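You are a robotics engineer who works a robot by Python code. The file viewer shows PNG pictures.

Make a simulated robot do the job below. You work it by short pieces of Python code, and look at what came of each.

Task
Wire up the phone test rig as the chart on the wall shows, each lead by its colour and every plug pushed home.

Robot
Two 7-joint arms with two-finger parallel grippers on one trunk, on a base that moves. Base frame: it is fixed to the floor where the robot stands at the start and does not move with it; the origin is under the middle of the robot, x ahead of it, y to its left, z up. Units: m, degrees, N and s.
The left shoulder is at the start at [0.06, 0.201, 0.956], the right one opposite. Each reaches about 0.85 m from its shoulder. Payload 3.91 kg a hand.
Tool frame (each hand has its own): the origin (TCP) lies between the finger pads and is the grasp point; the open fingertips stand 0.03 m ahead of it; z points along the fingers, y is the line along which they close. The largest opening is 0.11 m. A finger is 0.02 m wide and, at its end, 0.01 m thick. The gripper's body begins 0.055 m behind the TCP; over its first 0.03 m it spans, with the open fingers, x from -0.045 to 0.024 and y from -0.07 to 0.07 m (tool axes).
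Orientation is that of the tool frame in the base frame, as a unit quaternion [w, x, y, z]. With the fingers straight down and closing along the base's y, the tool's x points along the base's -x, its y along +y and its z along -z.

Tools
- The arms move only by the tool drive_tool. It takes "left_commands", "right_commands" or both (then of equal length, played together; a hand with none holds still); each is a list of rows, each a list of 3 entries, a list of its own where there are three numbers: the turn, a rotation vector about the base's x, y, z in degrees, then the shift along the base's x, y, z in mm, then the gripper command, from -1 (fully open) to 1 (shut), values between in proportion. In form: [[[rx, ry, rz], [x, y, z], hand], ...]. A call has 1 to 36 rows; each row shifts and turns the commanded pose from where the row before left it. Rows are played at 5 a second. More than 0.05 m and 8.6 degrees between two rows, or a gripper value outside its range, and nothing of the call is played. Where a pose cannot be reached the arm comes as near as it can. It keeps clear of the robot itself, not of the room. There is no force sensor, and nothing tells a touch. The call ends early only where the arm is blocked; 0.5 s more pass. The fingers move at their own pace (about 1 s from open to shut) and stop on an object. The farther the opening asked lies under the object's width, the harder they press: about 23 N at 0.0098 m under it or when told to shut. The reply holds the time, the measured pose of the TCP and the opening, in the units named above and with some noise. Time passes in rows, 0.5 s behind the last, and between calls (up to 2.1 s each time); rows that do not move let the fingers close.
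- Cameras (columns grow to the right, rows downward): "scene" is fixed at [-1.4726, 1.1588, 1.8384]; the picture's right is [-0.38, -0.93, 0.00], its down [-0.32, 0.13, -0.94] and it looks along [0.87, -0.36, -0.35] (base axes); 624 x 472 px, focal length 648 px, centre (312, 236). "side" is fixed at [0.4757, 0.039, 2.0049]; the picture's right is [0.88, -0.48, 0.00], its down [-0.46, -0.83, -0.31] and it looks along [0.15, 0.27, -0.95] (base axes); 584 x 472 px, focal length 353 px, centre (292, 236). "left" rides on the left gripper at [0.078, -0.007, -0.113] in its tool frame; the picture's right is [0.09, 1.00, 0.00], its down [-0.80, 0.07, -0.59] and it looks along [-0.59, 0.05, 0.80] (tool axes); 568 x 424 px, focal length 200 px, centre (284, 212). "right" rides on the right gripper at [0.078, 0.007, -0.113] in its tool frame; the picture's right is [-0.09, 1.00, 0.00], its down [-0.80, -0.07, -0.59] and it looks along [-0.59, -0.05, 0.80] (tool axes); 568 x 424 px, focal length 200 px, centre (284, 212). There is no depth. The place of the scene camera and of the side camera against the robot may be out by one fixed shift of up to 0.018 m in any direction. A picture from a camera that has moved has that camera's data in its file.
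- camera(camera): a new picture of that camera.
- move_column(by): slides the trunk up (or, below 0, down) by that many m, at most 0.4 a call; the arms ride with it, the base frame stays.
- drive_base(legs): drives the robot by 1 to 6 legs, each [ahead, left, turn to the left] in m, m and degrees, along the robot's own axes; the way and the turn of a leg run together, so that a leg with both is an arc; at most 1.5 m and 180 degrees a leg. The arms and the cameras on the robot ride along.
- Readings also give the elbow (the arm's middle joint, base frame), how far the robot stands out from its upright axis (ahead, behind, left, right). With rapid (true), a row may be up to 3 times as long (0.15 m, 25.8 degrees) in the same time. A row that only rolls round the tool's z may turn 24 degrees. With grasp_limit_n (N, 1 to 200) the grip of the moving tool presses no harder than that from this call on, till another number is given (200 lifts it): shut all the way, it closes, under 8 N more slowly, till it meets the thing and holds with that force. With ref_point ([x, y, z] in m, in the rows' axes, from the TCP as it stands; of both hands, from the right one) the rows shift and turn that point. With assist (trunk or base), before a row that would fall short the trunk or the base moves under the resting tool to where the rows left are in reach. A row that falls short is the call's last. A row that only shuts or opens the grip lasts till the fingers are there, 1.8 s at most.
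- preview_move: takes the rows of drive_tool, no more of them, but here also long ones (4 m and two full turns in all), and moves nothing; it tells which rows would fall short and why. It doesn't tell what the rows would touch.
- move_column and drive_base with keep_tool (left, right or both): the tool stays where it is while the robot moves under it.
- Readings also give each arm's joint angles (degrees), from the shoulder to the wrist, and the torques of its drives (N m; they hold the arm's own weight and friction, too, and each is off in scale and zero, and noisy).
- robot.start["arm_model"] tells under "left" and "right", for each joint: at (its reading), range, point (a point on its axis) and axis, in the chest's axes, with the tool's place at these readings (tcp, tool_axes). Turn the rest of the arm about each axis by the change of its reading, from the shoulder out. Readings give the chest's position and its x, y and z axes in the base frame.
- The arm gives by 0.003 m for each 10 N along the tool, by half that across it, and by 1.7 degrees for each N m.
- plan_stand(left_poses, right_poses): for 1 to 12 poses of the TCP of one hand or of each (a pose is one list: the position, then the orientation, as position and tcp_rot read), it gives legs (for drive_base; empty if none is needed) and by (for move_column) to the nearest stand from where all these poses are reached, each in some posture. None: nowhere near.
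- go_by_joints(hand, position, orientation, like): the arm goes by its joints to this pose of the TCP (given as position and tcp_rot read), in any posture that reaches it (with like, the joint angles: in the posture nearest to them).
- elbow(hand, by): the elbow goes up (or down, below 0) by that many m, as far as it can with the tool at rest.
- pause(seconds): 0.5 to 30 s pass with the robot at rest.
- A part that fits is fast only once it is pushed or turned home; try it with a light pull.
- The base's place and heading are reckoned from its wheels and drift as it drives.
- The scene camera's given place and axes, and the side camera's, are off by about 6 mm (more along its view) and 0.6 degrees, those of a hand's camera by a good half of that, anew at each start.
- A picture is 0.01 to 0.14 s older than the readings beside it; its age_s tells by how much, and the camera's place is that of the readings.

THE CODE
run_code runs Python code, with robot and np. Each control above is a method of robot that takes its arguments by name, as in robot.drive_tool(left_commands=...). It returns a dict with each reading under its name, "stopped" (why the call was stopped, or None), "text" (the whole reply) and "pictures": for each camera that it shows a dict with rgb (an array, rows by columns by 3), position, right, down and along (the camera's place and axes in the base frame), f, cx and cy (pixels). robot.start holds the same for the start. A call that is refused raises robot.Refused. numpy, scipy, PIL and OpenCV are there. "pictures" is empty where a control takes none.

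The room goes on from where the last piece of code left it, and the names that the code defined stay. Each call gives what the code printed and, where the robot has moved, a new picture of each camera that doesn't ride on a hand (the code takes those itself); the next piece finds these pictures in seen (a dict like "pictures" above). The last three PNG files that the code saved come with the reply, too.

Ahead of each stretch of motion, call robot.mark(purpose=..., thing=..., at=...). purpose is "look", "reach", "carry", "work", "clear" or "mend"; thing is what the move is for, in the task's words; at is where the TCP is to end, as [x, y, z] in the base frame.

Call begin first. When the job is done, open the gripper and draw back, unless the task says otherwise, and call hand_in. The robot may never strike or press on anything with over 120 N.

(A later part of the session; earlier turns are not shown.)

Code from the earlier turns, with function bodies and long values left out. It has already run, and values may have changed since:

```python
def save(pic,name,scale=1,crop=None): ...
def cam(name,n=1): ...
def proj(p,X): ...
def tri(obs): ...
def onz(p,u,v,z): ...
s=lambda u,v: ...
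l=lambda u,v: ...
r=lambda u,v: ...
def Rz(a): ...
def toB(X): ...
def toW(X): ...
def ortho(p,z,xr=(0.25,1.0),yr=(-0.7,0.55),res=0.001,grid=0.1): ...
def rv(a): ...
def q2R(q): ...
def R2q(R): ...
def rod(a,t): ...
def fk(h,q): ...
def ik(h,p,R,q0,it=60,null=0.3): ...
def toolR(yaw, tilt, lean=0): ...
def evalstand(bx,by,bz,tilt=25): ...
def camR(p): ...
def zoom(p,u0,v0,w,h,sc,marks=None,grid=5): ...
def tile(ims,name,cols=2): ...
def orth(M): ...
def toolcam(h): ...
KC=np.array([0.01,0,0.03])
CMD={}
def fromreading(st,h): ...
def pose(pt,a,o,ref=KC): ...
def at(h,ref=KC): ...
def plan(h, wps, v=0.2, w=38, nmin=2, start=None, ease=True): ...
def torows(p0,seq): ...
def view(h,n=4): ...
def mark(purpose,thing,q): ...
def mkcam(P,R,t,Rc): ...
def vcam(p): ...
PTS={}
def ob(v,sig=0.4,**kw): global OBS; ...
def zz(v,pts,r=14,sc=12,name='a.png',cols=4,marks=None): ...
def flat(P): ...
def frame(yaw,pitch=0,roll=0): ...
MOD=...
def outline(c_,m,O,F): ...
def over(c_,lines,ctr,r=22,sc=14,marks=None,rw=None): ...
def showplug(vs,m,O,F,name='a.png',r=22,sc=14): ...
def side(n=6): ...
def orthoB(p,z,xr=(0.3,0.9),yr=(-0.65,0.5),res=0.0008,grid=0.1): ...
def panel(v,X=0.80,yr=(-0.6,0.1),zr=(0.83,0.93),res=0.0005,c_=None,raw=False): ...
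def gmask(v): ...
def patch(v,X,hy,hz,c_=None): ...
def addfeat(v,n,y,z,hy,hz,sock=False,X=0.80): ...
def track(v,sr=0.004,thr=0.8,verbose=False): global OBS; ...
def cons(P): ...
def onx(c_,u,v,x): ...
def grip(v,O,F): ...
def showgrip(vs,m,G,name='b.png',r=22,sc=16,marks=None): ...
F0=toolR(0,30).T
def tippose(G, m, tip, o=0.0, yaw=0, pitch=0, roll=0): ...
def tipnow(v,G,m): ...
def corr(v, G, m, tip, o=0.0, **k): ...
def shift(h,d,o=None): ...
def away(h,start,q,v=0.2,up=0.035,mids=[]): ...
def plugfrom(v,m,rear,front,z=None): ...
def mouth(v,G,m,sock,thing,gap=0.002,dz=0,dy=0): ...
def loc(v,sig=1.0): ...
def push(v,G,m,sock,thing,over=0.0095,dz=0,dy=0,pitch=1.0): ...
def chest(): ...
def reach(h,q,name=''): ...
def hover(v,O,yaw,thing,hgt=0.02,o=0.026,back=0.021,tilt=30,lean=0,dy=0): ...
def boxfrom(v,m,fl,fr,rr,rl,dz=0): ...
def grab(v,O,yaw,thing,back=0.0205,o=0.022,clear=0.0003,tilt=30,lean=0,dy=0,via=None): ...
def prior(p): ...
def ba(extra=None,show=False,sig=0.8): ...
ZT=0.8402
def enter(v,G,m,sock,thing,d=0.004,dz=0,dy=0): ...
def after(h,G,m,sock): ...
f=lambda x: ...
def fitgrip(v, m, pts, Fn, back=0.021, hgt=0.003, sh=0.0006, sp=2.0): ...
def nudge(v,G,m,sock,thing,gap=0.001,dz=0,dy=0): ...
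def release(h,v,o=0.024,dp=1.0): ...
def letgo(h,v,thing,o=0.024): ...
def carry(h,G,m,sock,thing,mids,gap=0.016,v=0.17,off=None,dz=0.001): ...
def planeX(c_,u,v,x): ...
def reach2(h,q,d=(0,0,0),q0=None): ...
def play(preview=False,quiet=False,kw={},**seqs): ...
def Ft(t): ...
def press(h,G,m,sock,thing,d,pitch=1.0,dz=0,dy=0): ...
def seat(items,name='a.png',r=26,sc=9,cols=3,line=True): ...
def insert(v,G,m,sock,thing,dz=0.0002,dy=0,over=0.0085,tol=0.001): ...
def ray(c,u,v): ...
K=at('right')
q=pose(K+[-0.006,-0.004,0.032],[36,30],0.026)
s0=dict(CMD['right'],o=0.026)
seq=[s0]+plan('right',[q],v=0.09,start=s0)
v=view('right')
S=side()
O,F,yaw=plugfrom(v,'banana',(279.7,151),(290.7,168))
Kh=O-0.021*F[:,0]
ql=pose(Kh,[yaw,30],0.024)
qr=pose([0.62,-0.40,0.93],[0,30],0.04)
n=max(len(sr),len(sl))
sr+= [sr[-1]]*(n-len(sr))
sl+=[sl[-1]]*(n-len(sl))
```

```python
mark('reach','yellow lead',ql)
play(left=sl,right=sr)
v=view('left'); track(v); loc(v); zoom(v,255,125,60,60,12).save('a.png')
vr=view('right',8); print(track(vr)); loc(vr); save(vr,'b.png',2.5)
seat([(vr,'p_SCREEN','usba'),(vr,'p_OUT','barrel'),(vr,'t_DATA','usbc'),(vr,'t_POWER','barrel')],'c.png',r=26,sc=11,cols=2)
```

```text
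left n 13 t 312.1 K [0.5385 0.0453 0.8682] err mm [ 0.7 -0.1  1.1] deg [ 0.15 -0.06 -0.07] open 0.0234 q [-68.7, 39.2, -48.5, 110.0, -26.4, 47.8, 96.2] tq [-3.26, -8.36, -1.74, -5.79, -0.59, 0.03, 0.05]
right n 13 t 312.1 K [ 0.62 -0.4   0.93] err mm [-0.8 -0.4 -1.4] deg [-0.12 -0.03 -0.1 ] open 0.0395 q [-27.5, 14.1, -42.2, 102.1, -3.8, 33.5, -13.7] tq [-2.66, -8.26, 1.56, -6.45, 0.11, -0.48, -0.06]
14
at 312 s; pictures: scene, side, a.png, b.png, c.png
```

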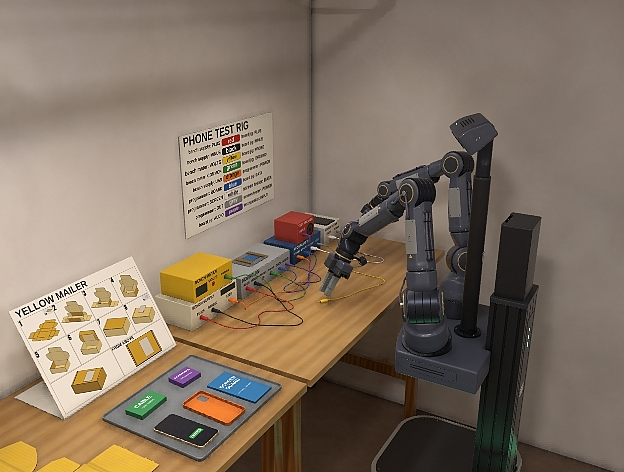

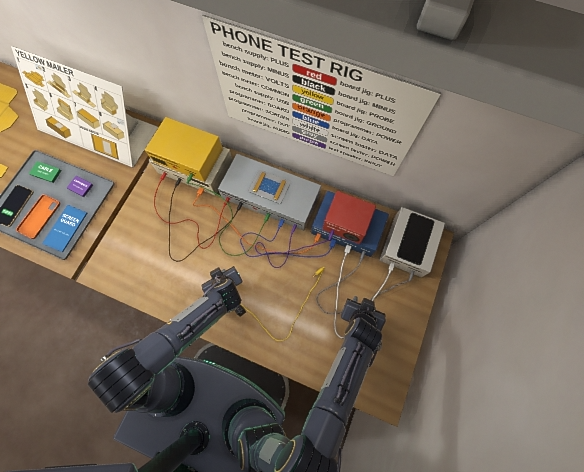

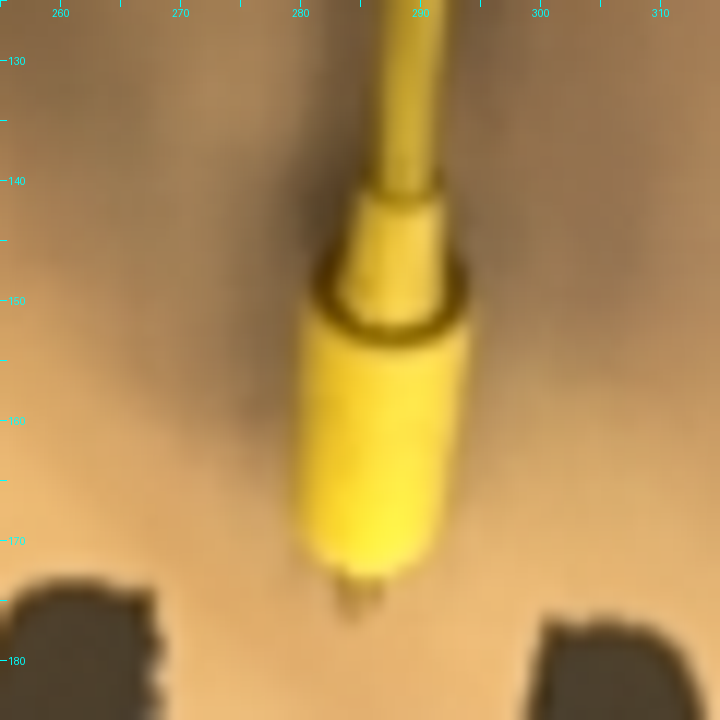

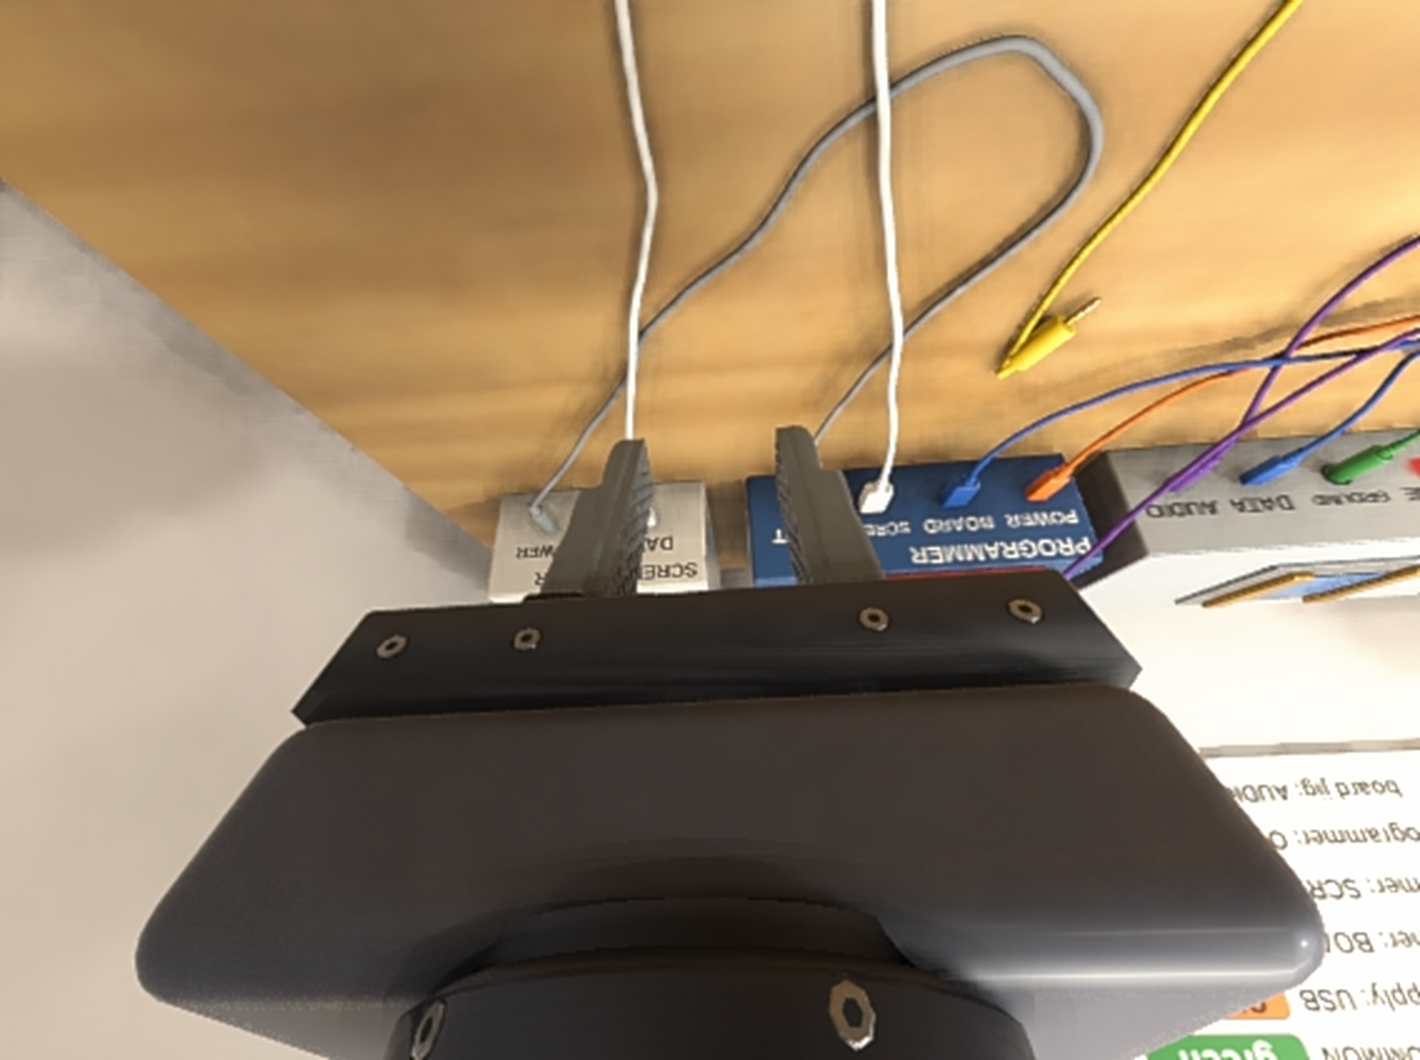

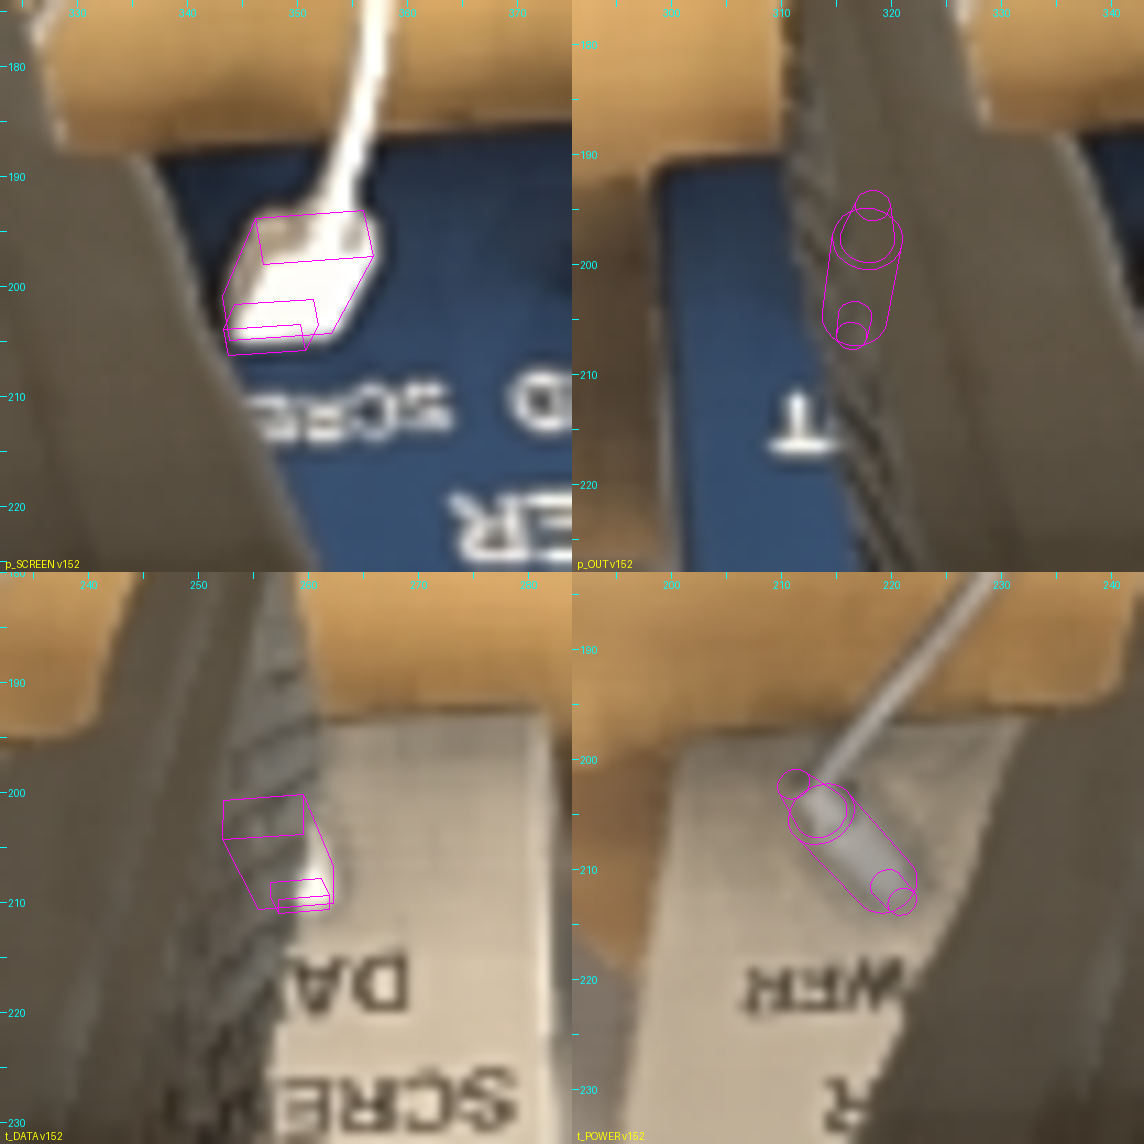

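```python
O,F,yaw=plugfrom(v,'banana',(287.5,149.0),(285.4,168.5))
w=grab(v,O,yaw,'yellow lead',back=0.021,o=0.024,clear=0.0003)
G=(KC+F0@np.array([0.022,0.0001,0.0046]),F0)
showgrip([w],'banana',G,r=26,sc=16)
```

```text
len 0.0271 yaw 55.3 O [0.5508 0.0632 0.8457]
left n 5 t 314.0 K [0.5388 0.0481 0.8393] err mm [-1.4 -1.6  0.3] deg [ 0.15 -0.1  -0.58] open 0.0107 q [-66.8, 43.2, -47.9, 111.8, -25.9, 42.6, 98.5] tq [-2.77, -8.17, -1.31, -4.02, -0.19, 0.03, 0.05]
K [0.5376 0.0454 0.8401]
at 314 s; pictures: scene, side, b.png
```

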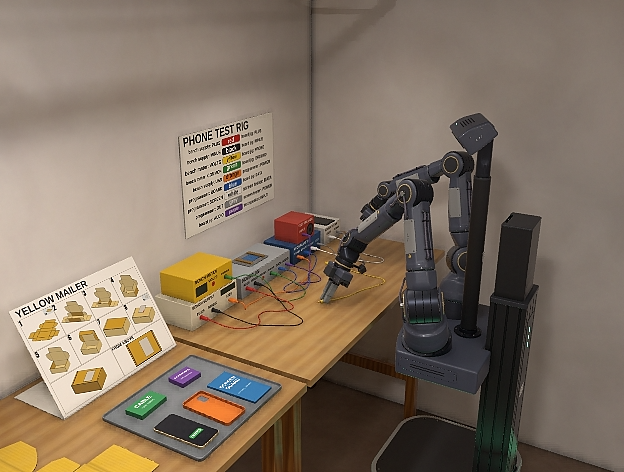

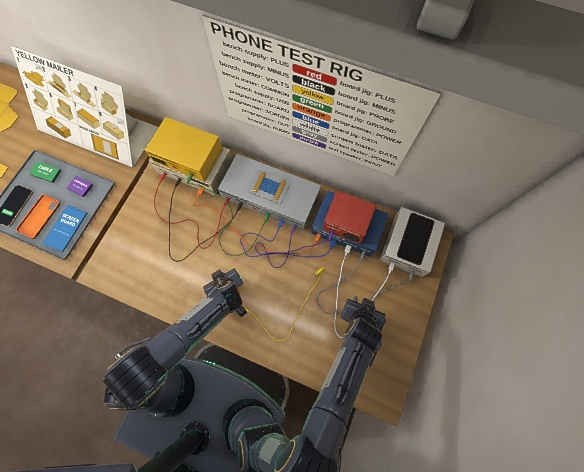

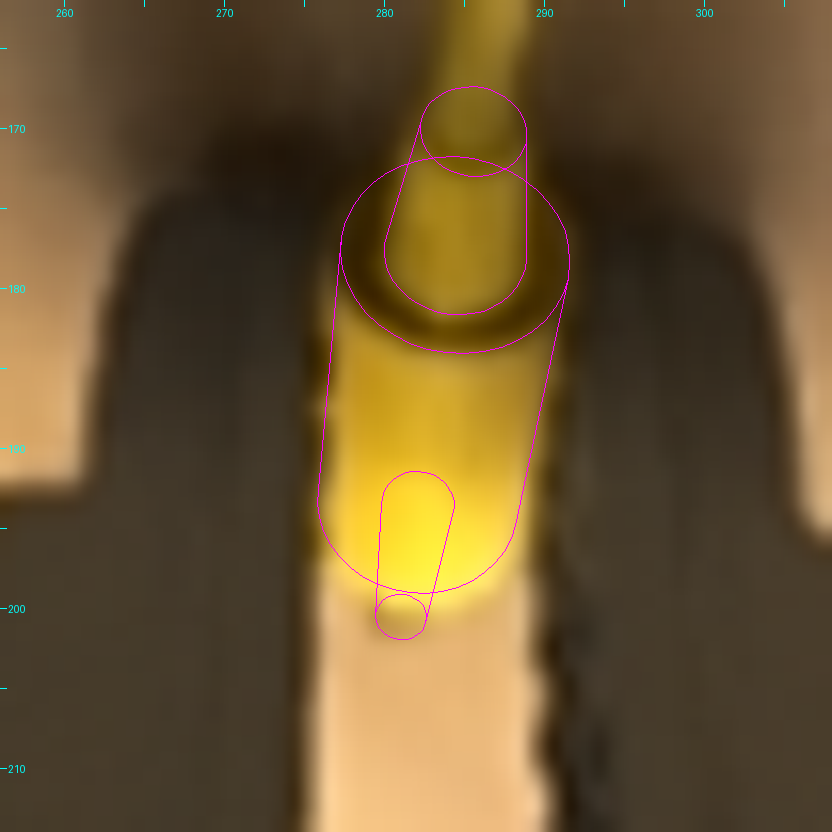

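```python
for Y in [-0.15,-0.08,0.0]:
    for yw in [-120,-90,-60,90]:
        reach('left',pose([0.52,Y,ZT],[yw,30],0.024),'%.2f %d'%(Y,yw))
reach('left',tippose(G,'banana',PTS['j_PROBE']),'probe')
reach('right',tippose(G,'banana',PTS['j_PROBE']),'probe')
reach('left',tippose(G,'banana',PTS['m_VOLTS']),'volts')
reach('left',pose([0.56,0.46,0.99],[25,30],0),'far')
```

```text
-0.15 -120 left err 0.000 margin 55 [  4.  53.  46.  90. -26.  60. -71.] elbow [0.43 0.21 1.14]
-0.15 -90 left err 0.000 margin 49 [  1.  44.  39. 103. -28.  39. -40.] elbow [0.39 0.21 1.18]
-0.15 -60 left err 0.000 margin 40 [-19.  34.  18. 112. -34.  22.   0.] elbow [0.34 0.16 1.24]
-0.15 90 left err 0.000 margin 30 [-74.  74. -55.  71.  13.  85. 119.] elbow [ 0.25 -0.14  1.15]
-0.08 -120 left err 0.000 margin 53 [ 14.  48.  47.  96. -24.  62. -78.] elbow [0.4  0.26 1.15]
-0.08 -90 left err 0.000 margin 44 [ 13.  38.  41. 108. -23.  40. -52.] elbow [0.36 0.26 1.19]
-0.08 -60 left err 0.000 margin 34 [ -5.  28.  23. 118. -28.  22. -14.] elbow [0.32 0.21 1.24]
-0.08 90 left err 0.000 margin 39 [-75.  69. -59.  84.  11.  76. 113.] elbow [ 0.24 -0.12  1.17]
0.00 -120 left err 0.000 margin 50 [ 25.  42.  48.  99. -22.  65. -88.] elbow [0.37 0.3  1.16]
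0.00 -90 left err 0.000 margin 41 [ 26.  31.  42. 111. -15.  44. -68.] elbow [0.32 0.29 1.2 ]
0.00 -60 left err 0.000 margin 31 [ 13.  21.  28. 121. -16.  25. -37.] elbow [0.28 0.26 1.24]
 0.00 90 left err 0.000 margin 48 [-74.  63. -62.  96.   7.  67. 107.] elbow [ 0.25 -0.1   1.2 ]
   probe left err 0.000 margin 73 [-21.  45. -13.  75. -25.  36.  25.] elbow [0.39 0.12 1.21]
   probe right err 0.000 margin 41 [-46.  72. -33.  43.  -2.  54.  35.] elbow [ 0.39 -0.1   1.13]
   volts left err 0.000 margin 53 [  9.  36.  -9.  55.  -4.  55. -19.] elbow [0.36 0.24 1.2 ]
     far left err 0.000 margin 67 [-11.  11. -52.  84.   3.  48. -19.] elbow [0.23 0.22 1.27]
at 314 s; pictures: none, as the robot has not moved
```

```python
mids=[pose([0.532,0.06,0.875],[55,30],0.0),pose([0.51,0.17,0.935],[55,30],0.0),pose([0.52,0.31,0.975],[45,30],0.0),pose([0.60,0.395,0.985],[25,30],0.0),pose([0.70,0.35,0.968],[6,30],0.0)]
w=carry('left',G,'banana','m_VOLTS','yellow lead',mids,off=[-0.0005,0,0],gap=0.014,v=0.18)
S=side(); orthoB(S,ZT+0.006,(0.33,0.86),(-0.62,0.5),0.0008,0.1).save('c.png')
```

```text
every row is in reach
left n 19 t 319.4 K [0.7521 0.3284 0.9571] err mm [-0.3 -3.6 -0.4] deg [0.01 0.42 0.01] open 0.0107 q [-3.6, 36.7, -34.1, 59.5, 15.5, 53.9, -29.3] tq [-5.48, -15.19, -0.31, -7.2, 0.04, -0.44, 0.04]
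feats 14 tip-socket mm [-14.59  -1.41  -0.09] ang [ 0.08 -0.48 -0.11]
at 320 s; pictures: scene, side, b.png, a.png, c.png
```

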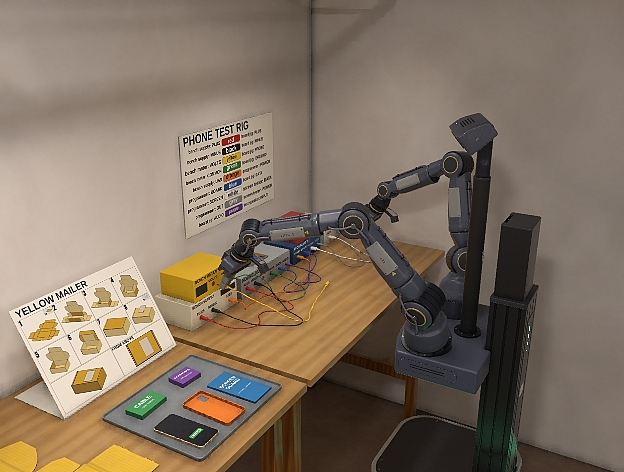

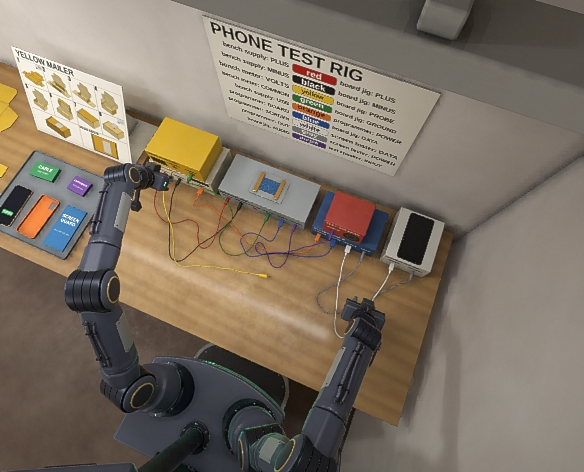

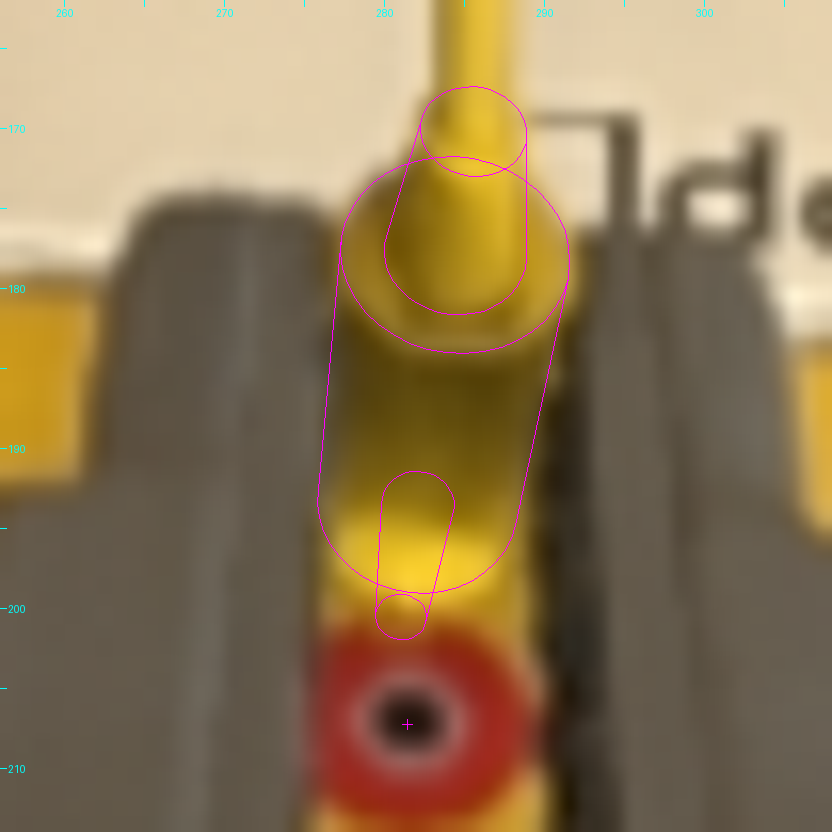

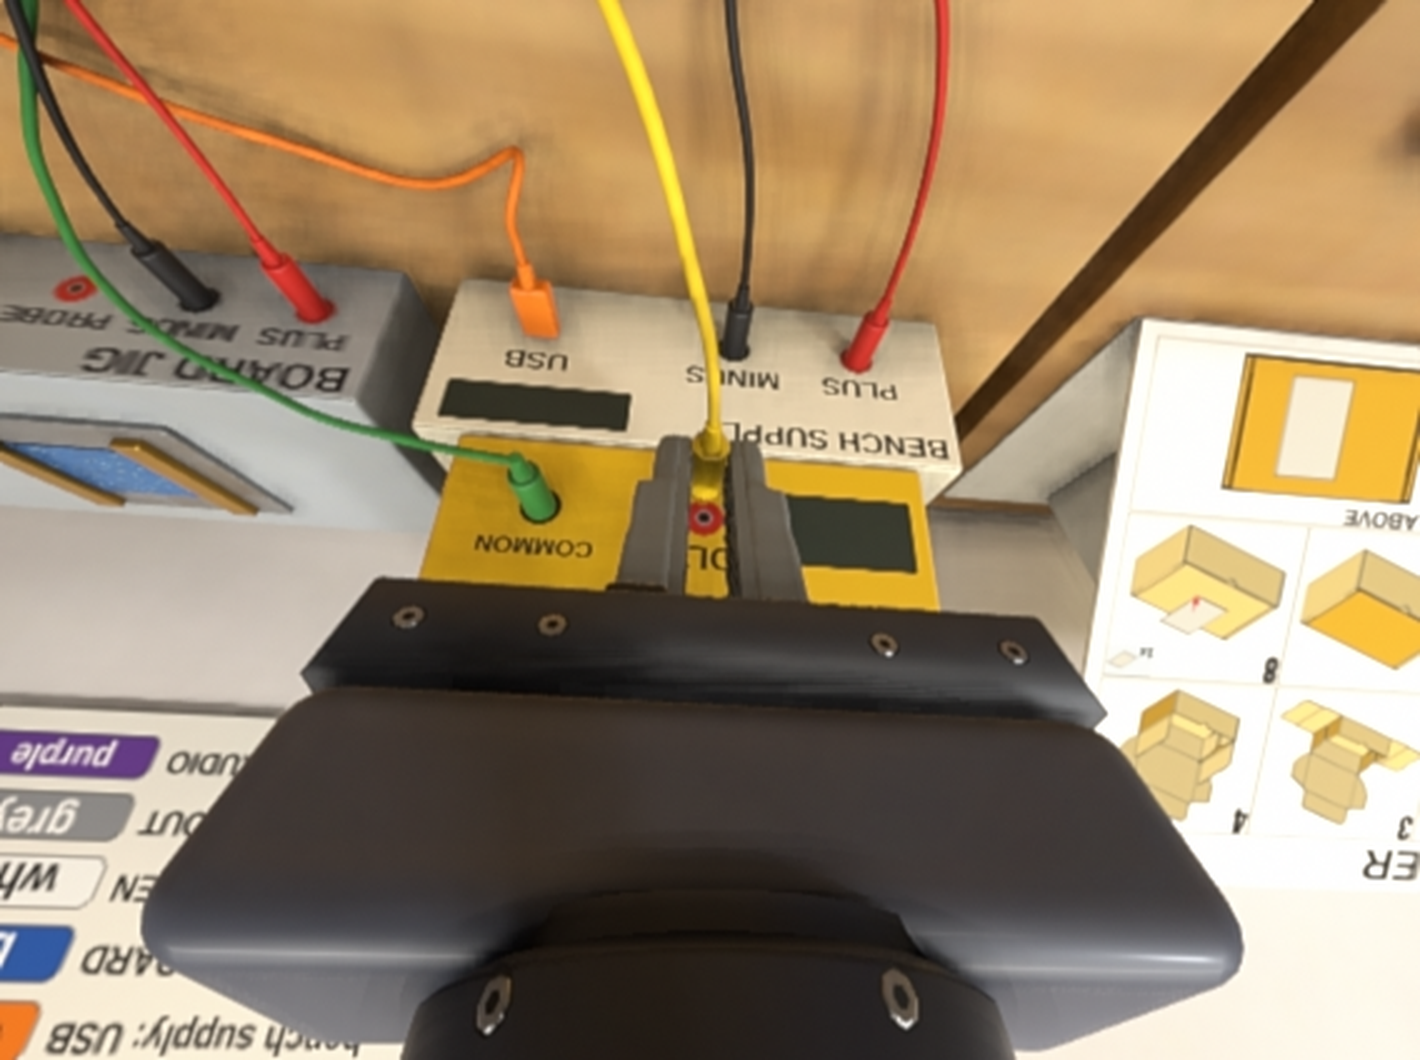

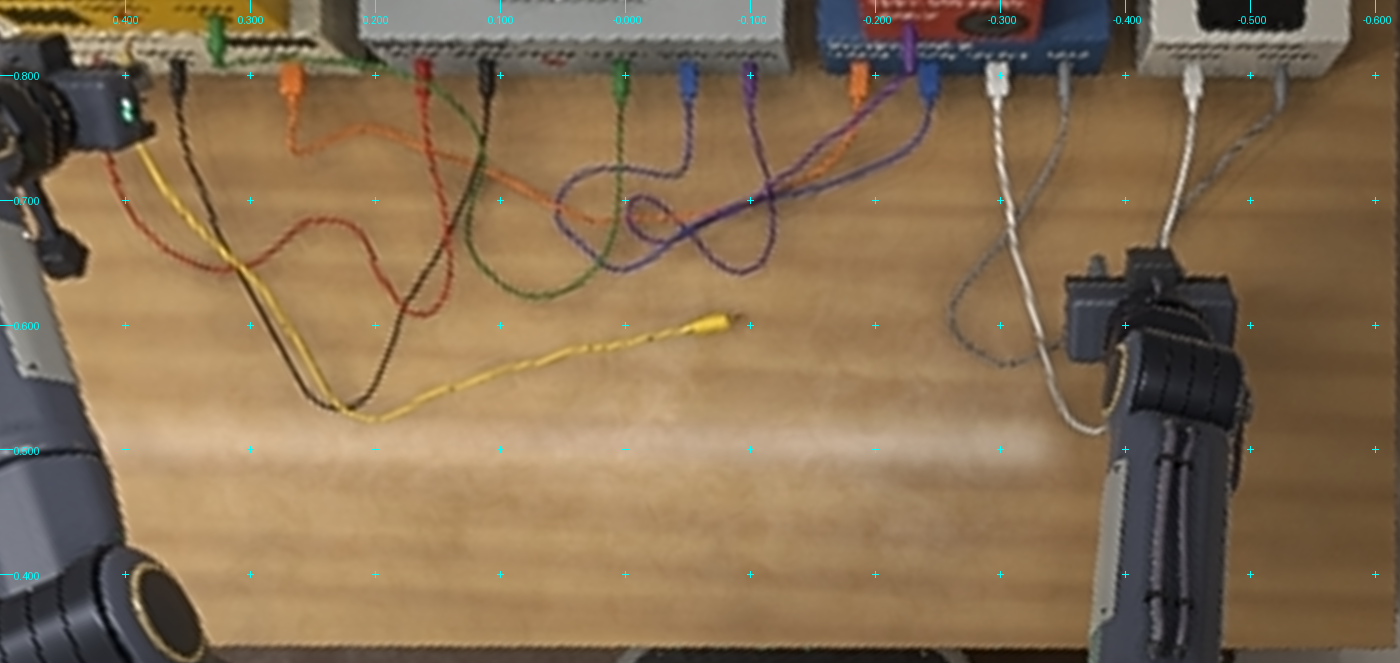

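```python
w2=insert(w,G,'banana','m_VOLTS','yellow lead',over=0.008,dz=0.0002,dy=0.0001)
```

```text
left n 3 t 320.5 K [0.7637 0.3295 0.9573] err mm [ 0.1 -0.7  0.2] deg [0.01 0.42 0.01] open 0.0107 q [-2.8, 39.1, -34.9, 55.6, 17.2, 55.7, -29.5] tq [-5.69, -15.38, -0.51, -7.21, 0.07, -0.62, 0.1]
feats 14 tip-socket mm [-3.26  0.91  0.21] ang [ 0.06 -0.46 -0.15]
left n 6 t 322.3 K [0.7889 0.329  0.9572] err mm [-9.4  0.2  0.2] deg [-0.37  1.74 -0.51] open 0.0107 q [-0.6, 42.9, -33.7, 48.5, 17.9, 59.2, -28.8] tq [-8.43, -16.14, 0.81, -12.33, 1.24, -4.18, 0.1]
feats 12 rms 0.17 tip-socket mm [13.55  0.11  0.12] ang [-0.5  -0.78 -0.42] give mm [-8.9  0.1 -0.3]
at 322 s; pictures: scene, side, b.png
```

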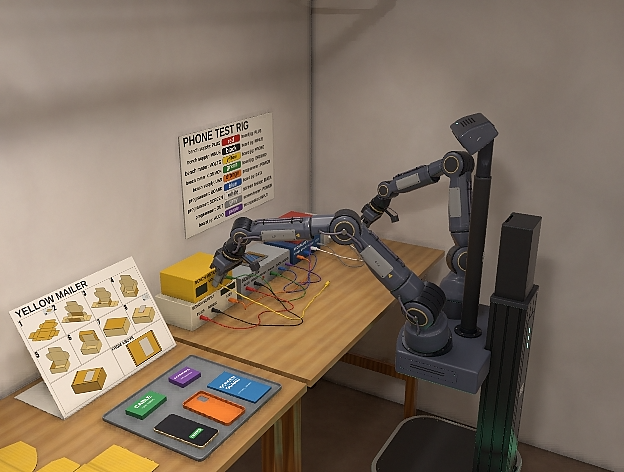

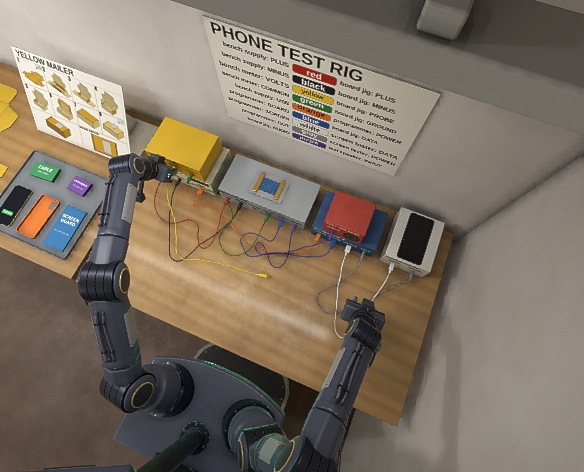

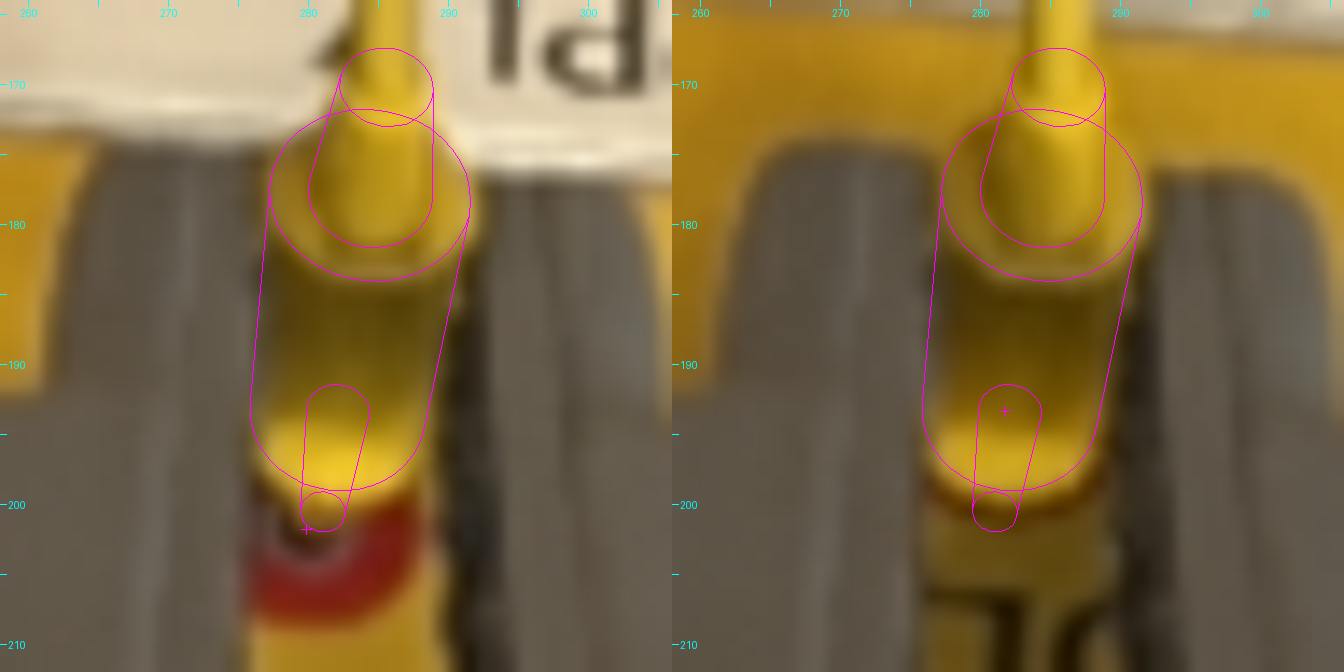

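```python
wl=letgo('left',w2,'yellow lead',o=0.024)
seat([(wl,'m_VOLTS','banana'),(wl,'m_COMMON','banana'),(wl,'s_USB','usba'),(wl,'s_MINUS','banana'),(wl,'s_PLUS','banana'),(wl,'j_PLUS','banana')],'a.png',sc=9,r=26,cols=3)
S=side(8); orthoB(S,ZT+0.006,(0.53,0.68),(-0.15,0.03),0.0002,0.02).save('c.png')
vr=view('right',8); track(vr); loc(vr); save(vr,'b.png',2.5)
```

```text
at 323 s; pictures: scene, side, a.png, c.png, b.png
```

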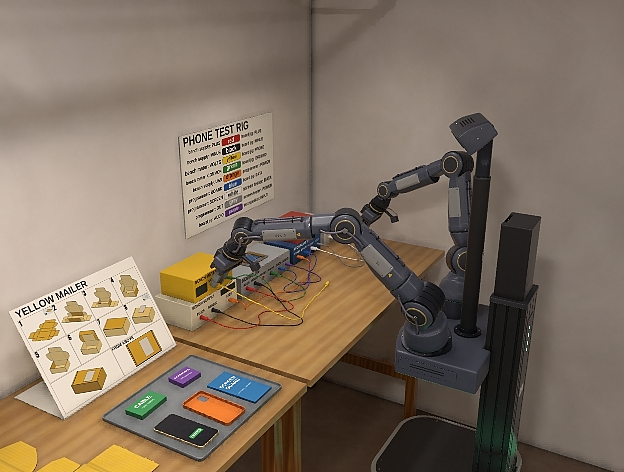

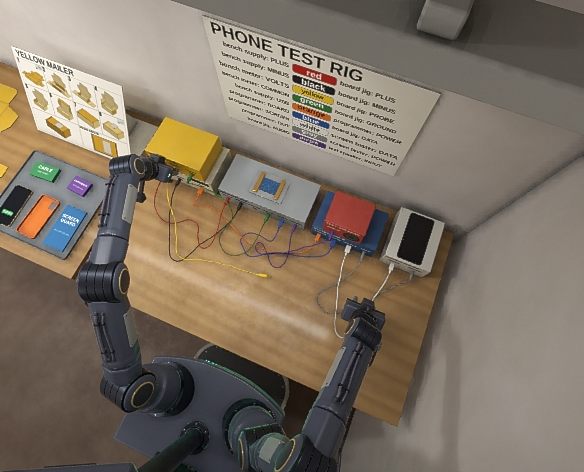

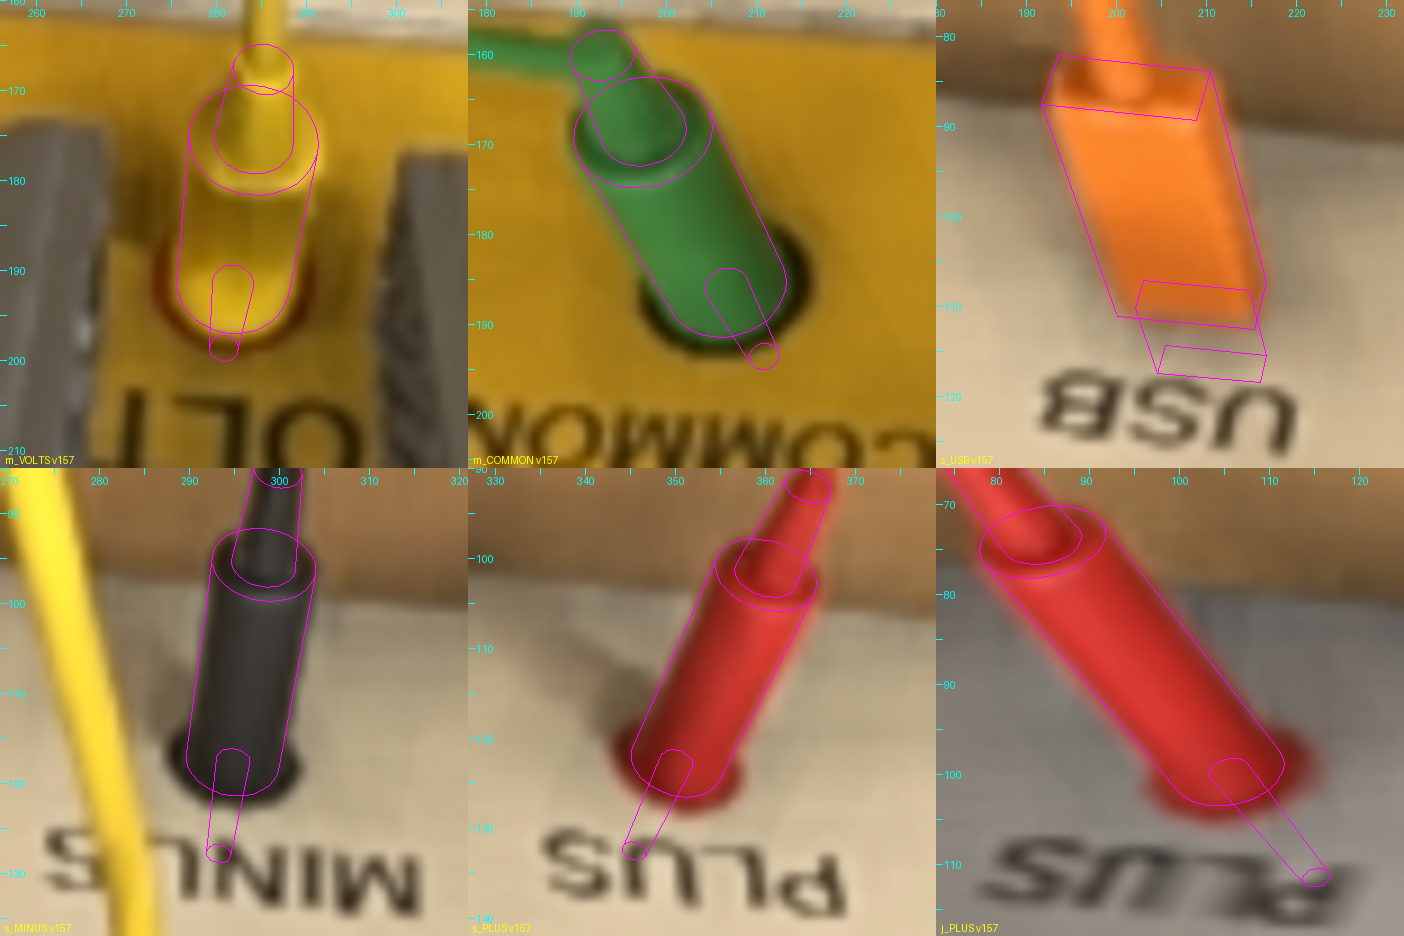

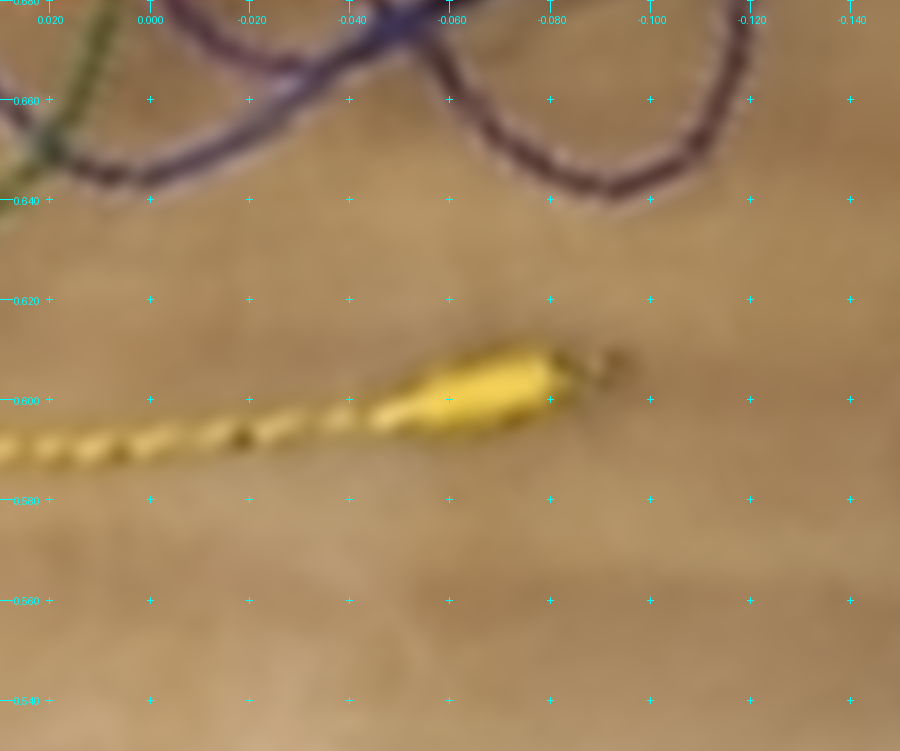

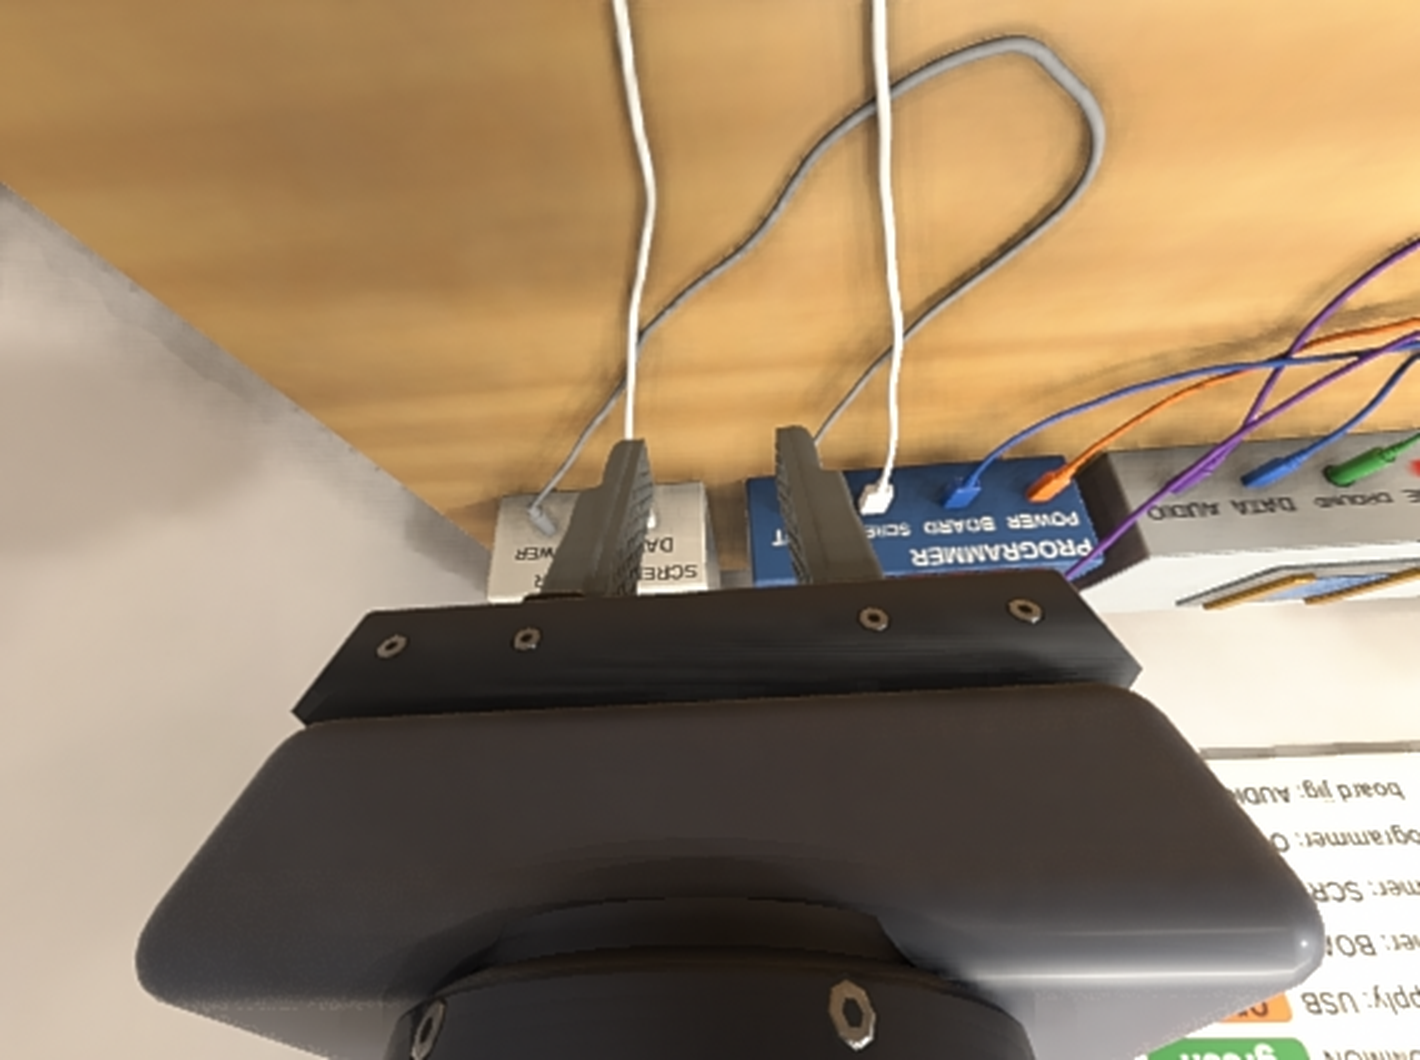

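```python
yaw=-79; F=frame(yaw); Kh=np.array([0.604,-0.086,0])-0.021*F[:,0]; Kh[2]=ZT+0.028
q=pose(Kh,[yaw,30],0.024); reach('left',q)
seq=away('left',CMD['left'],dict(q,v=0.1),v=0.22,mids=[pose([0.69,0.24,1.0],[-18,30],0.024),pose([0.61,0.03,0.945],[-60,30],0.024),pose(Kh+[0,0.008,0.016],[yaw,30],0.024)])
play(left=seq,preview=True)
mark('reach','yellow lead',q)
play(left=seq)
v=view('left'); track(v); loc(v); zoom(v,255,125,60,60,12).save('a.png'); save(v,'b.png',2.5)
```

```text
left err 0.000 margin 58 [-18.  34.  -3.  94.  13.  44. -74.] elbow [0.34 0.16 1.24]
17 every row is in reach
left n 17 t 327.5 K [ 0.6    -0.0654  0.8682] err mm [-0.6  0.9 -1.2] deg [ 0.13  0.17 -0.24] open 0.0245 q [-21.7, 34.6, -8.8, 94.3, 18.0, 45.4, -77.6] tq [-4.48, -12.22, 1.89, -6.43, 0.28, -0.2, 0.05]
at 328 s; pictures: scene, side, a.png, b.png
```

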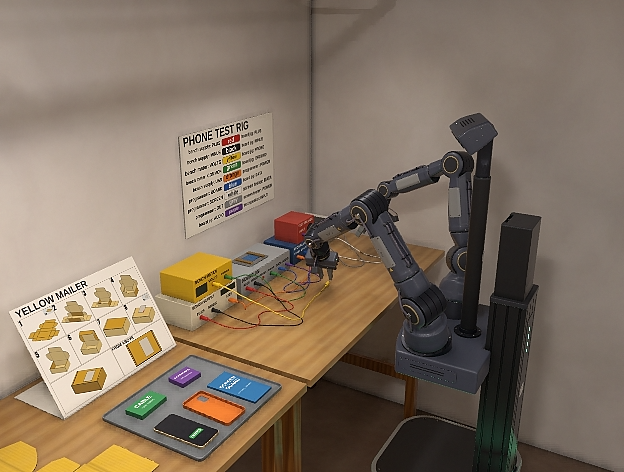

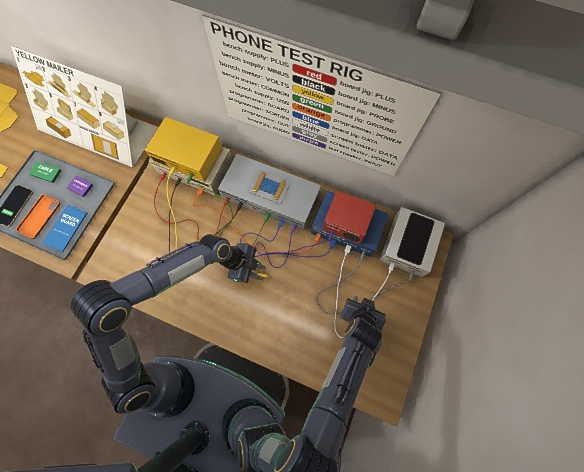

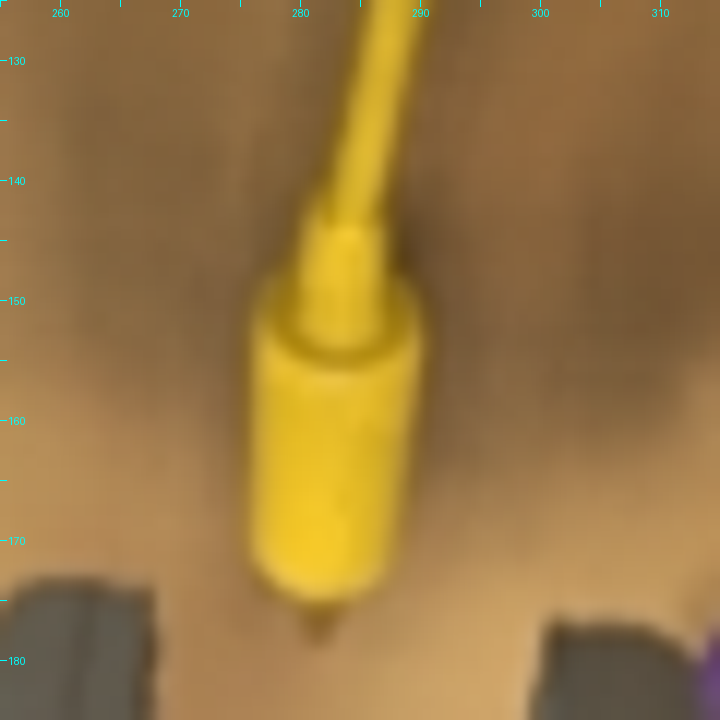

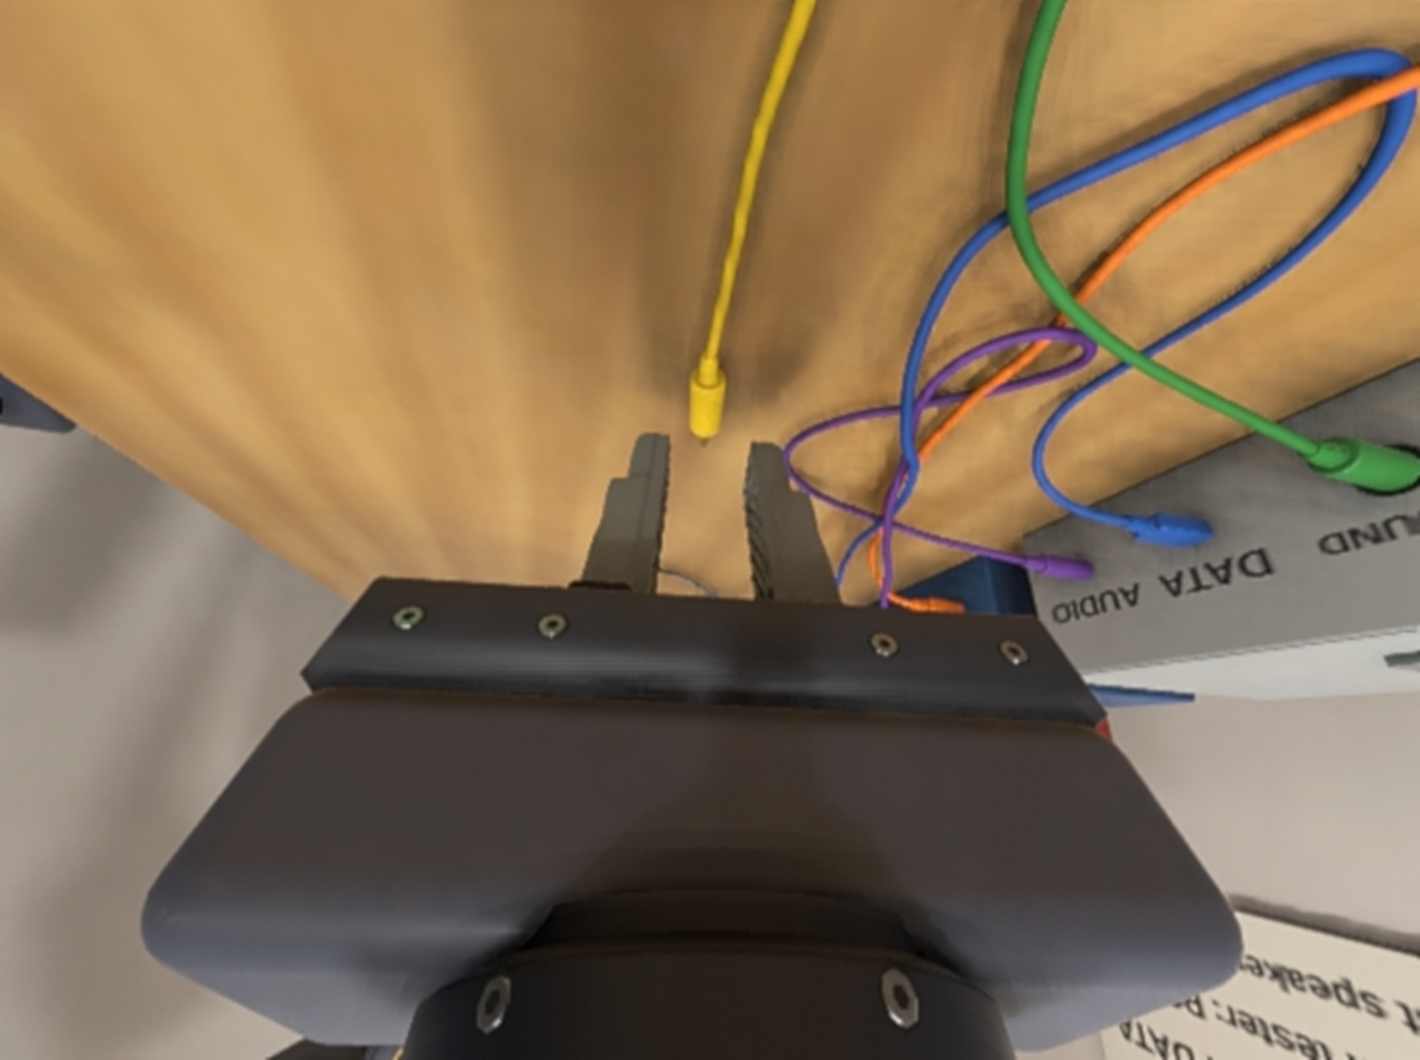

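```python
O,F,yaw=plugfrom(v,'banana',(283.3,151.2),(281.7,170.5))
w=grab(v,O,yaw,'yellow lead',back=0.021,o=0.024,clear=0.0003)
G=(KC+F0@np.array([0.022,0.0001,0.0046]),F0)
showgrip([w],'banana',G,r=26,sc=16)
```

```text
len 0.0271 yaw -78.0 O [ 0.6035 -0.0875  0.8457]
left n 5 t 329.3 K [ 0.599  -0.0689  0.8409] err mm [ 2.2 -0.1 -0. ] deg [ 0.09  0.13 -0.33] open 0.0103 q [-20.5, 37.3, -7.8, 95.9, 19.0, 40.9, -78.7] tq [-4.96, -12.8, 1.53, -5.73, 0.2, -0.14, 0.05]
K [ 0.6002 -0.0681  0.8408]
at 329 s; pictures: scene, side, b.png
```

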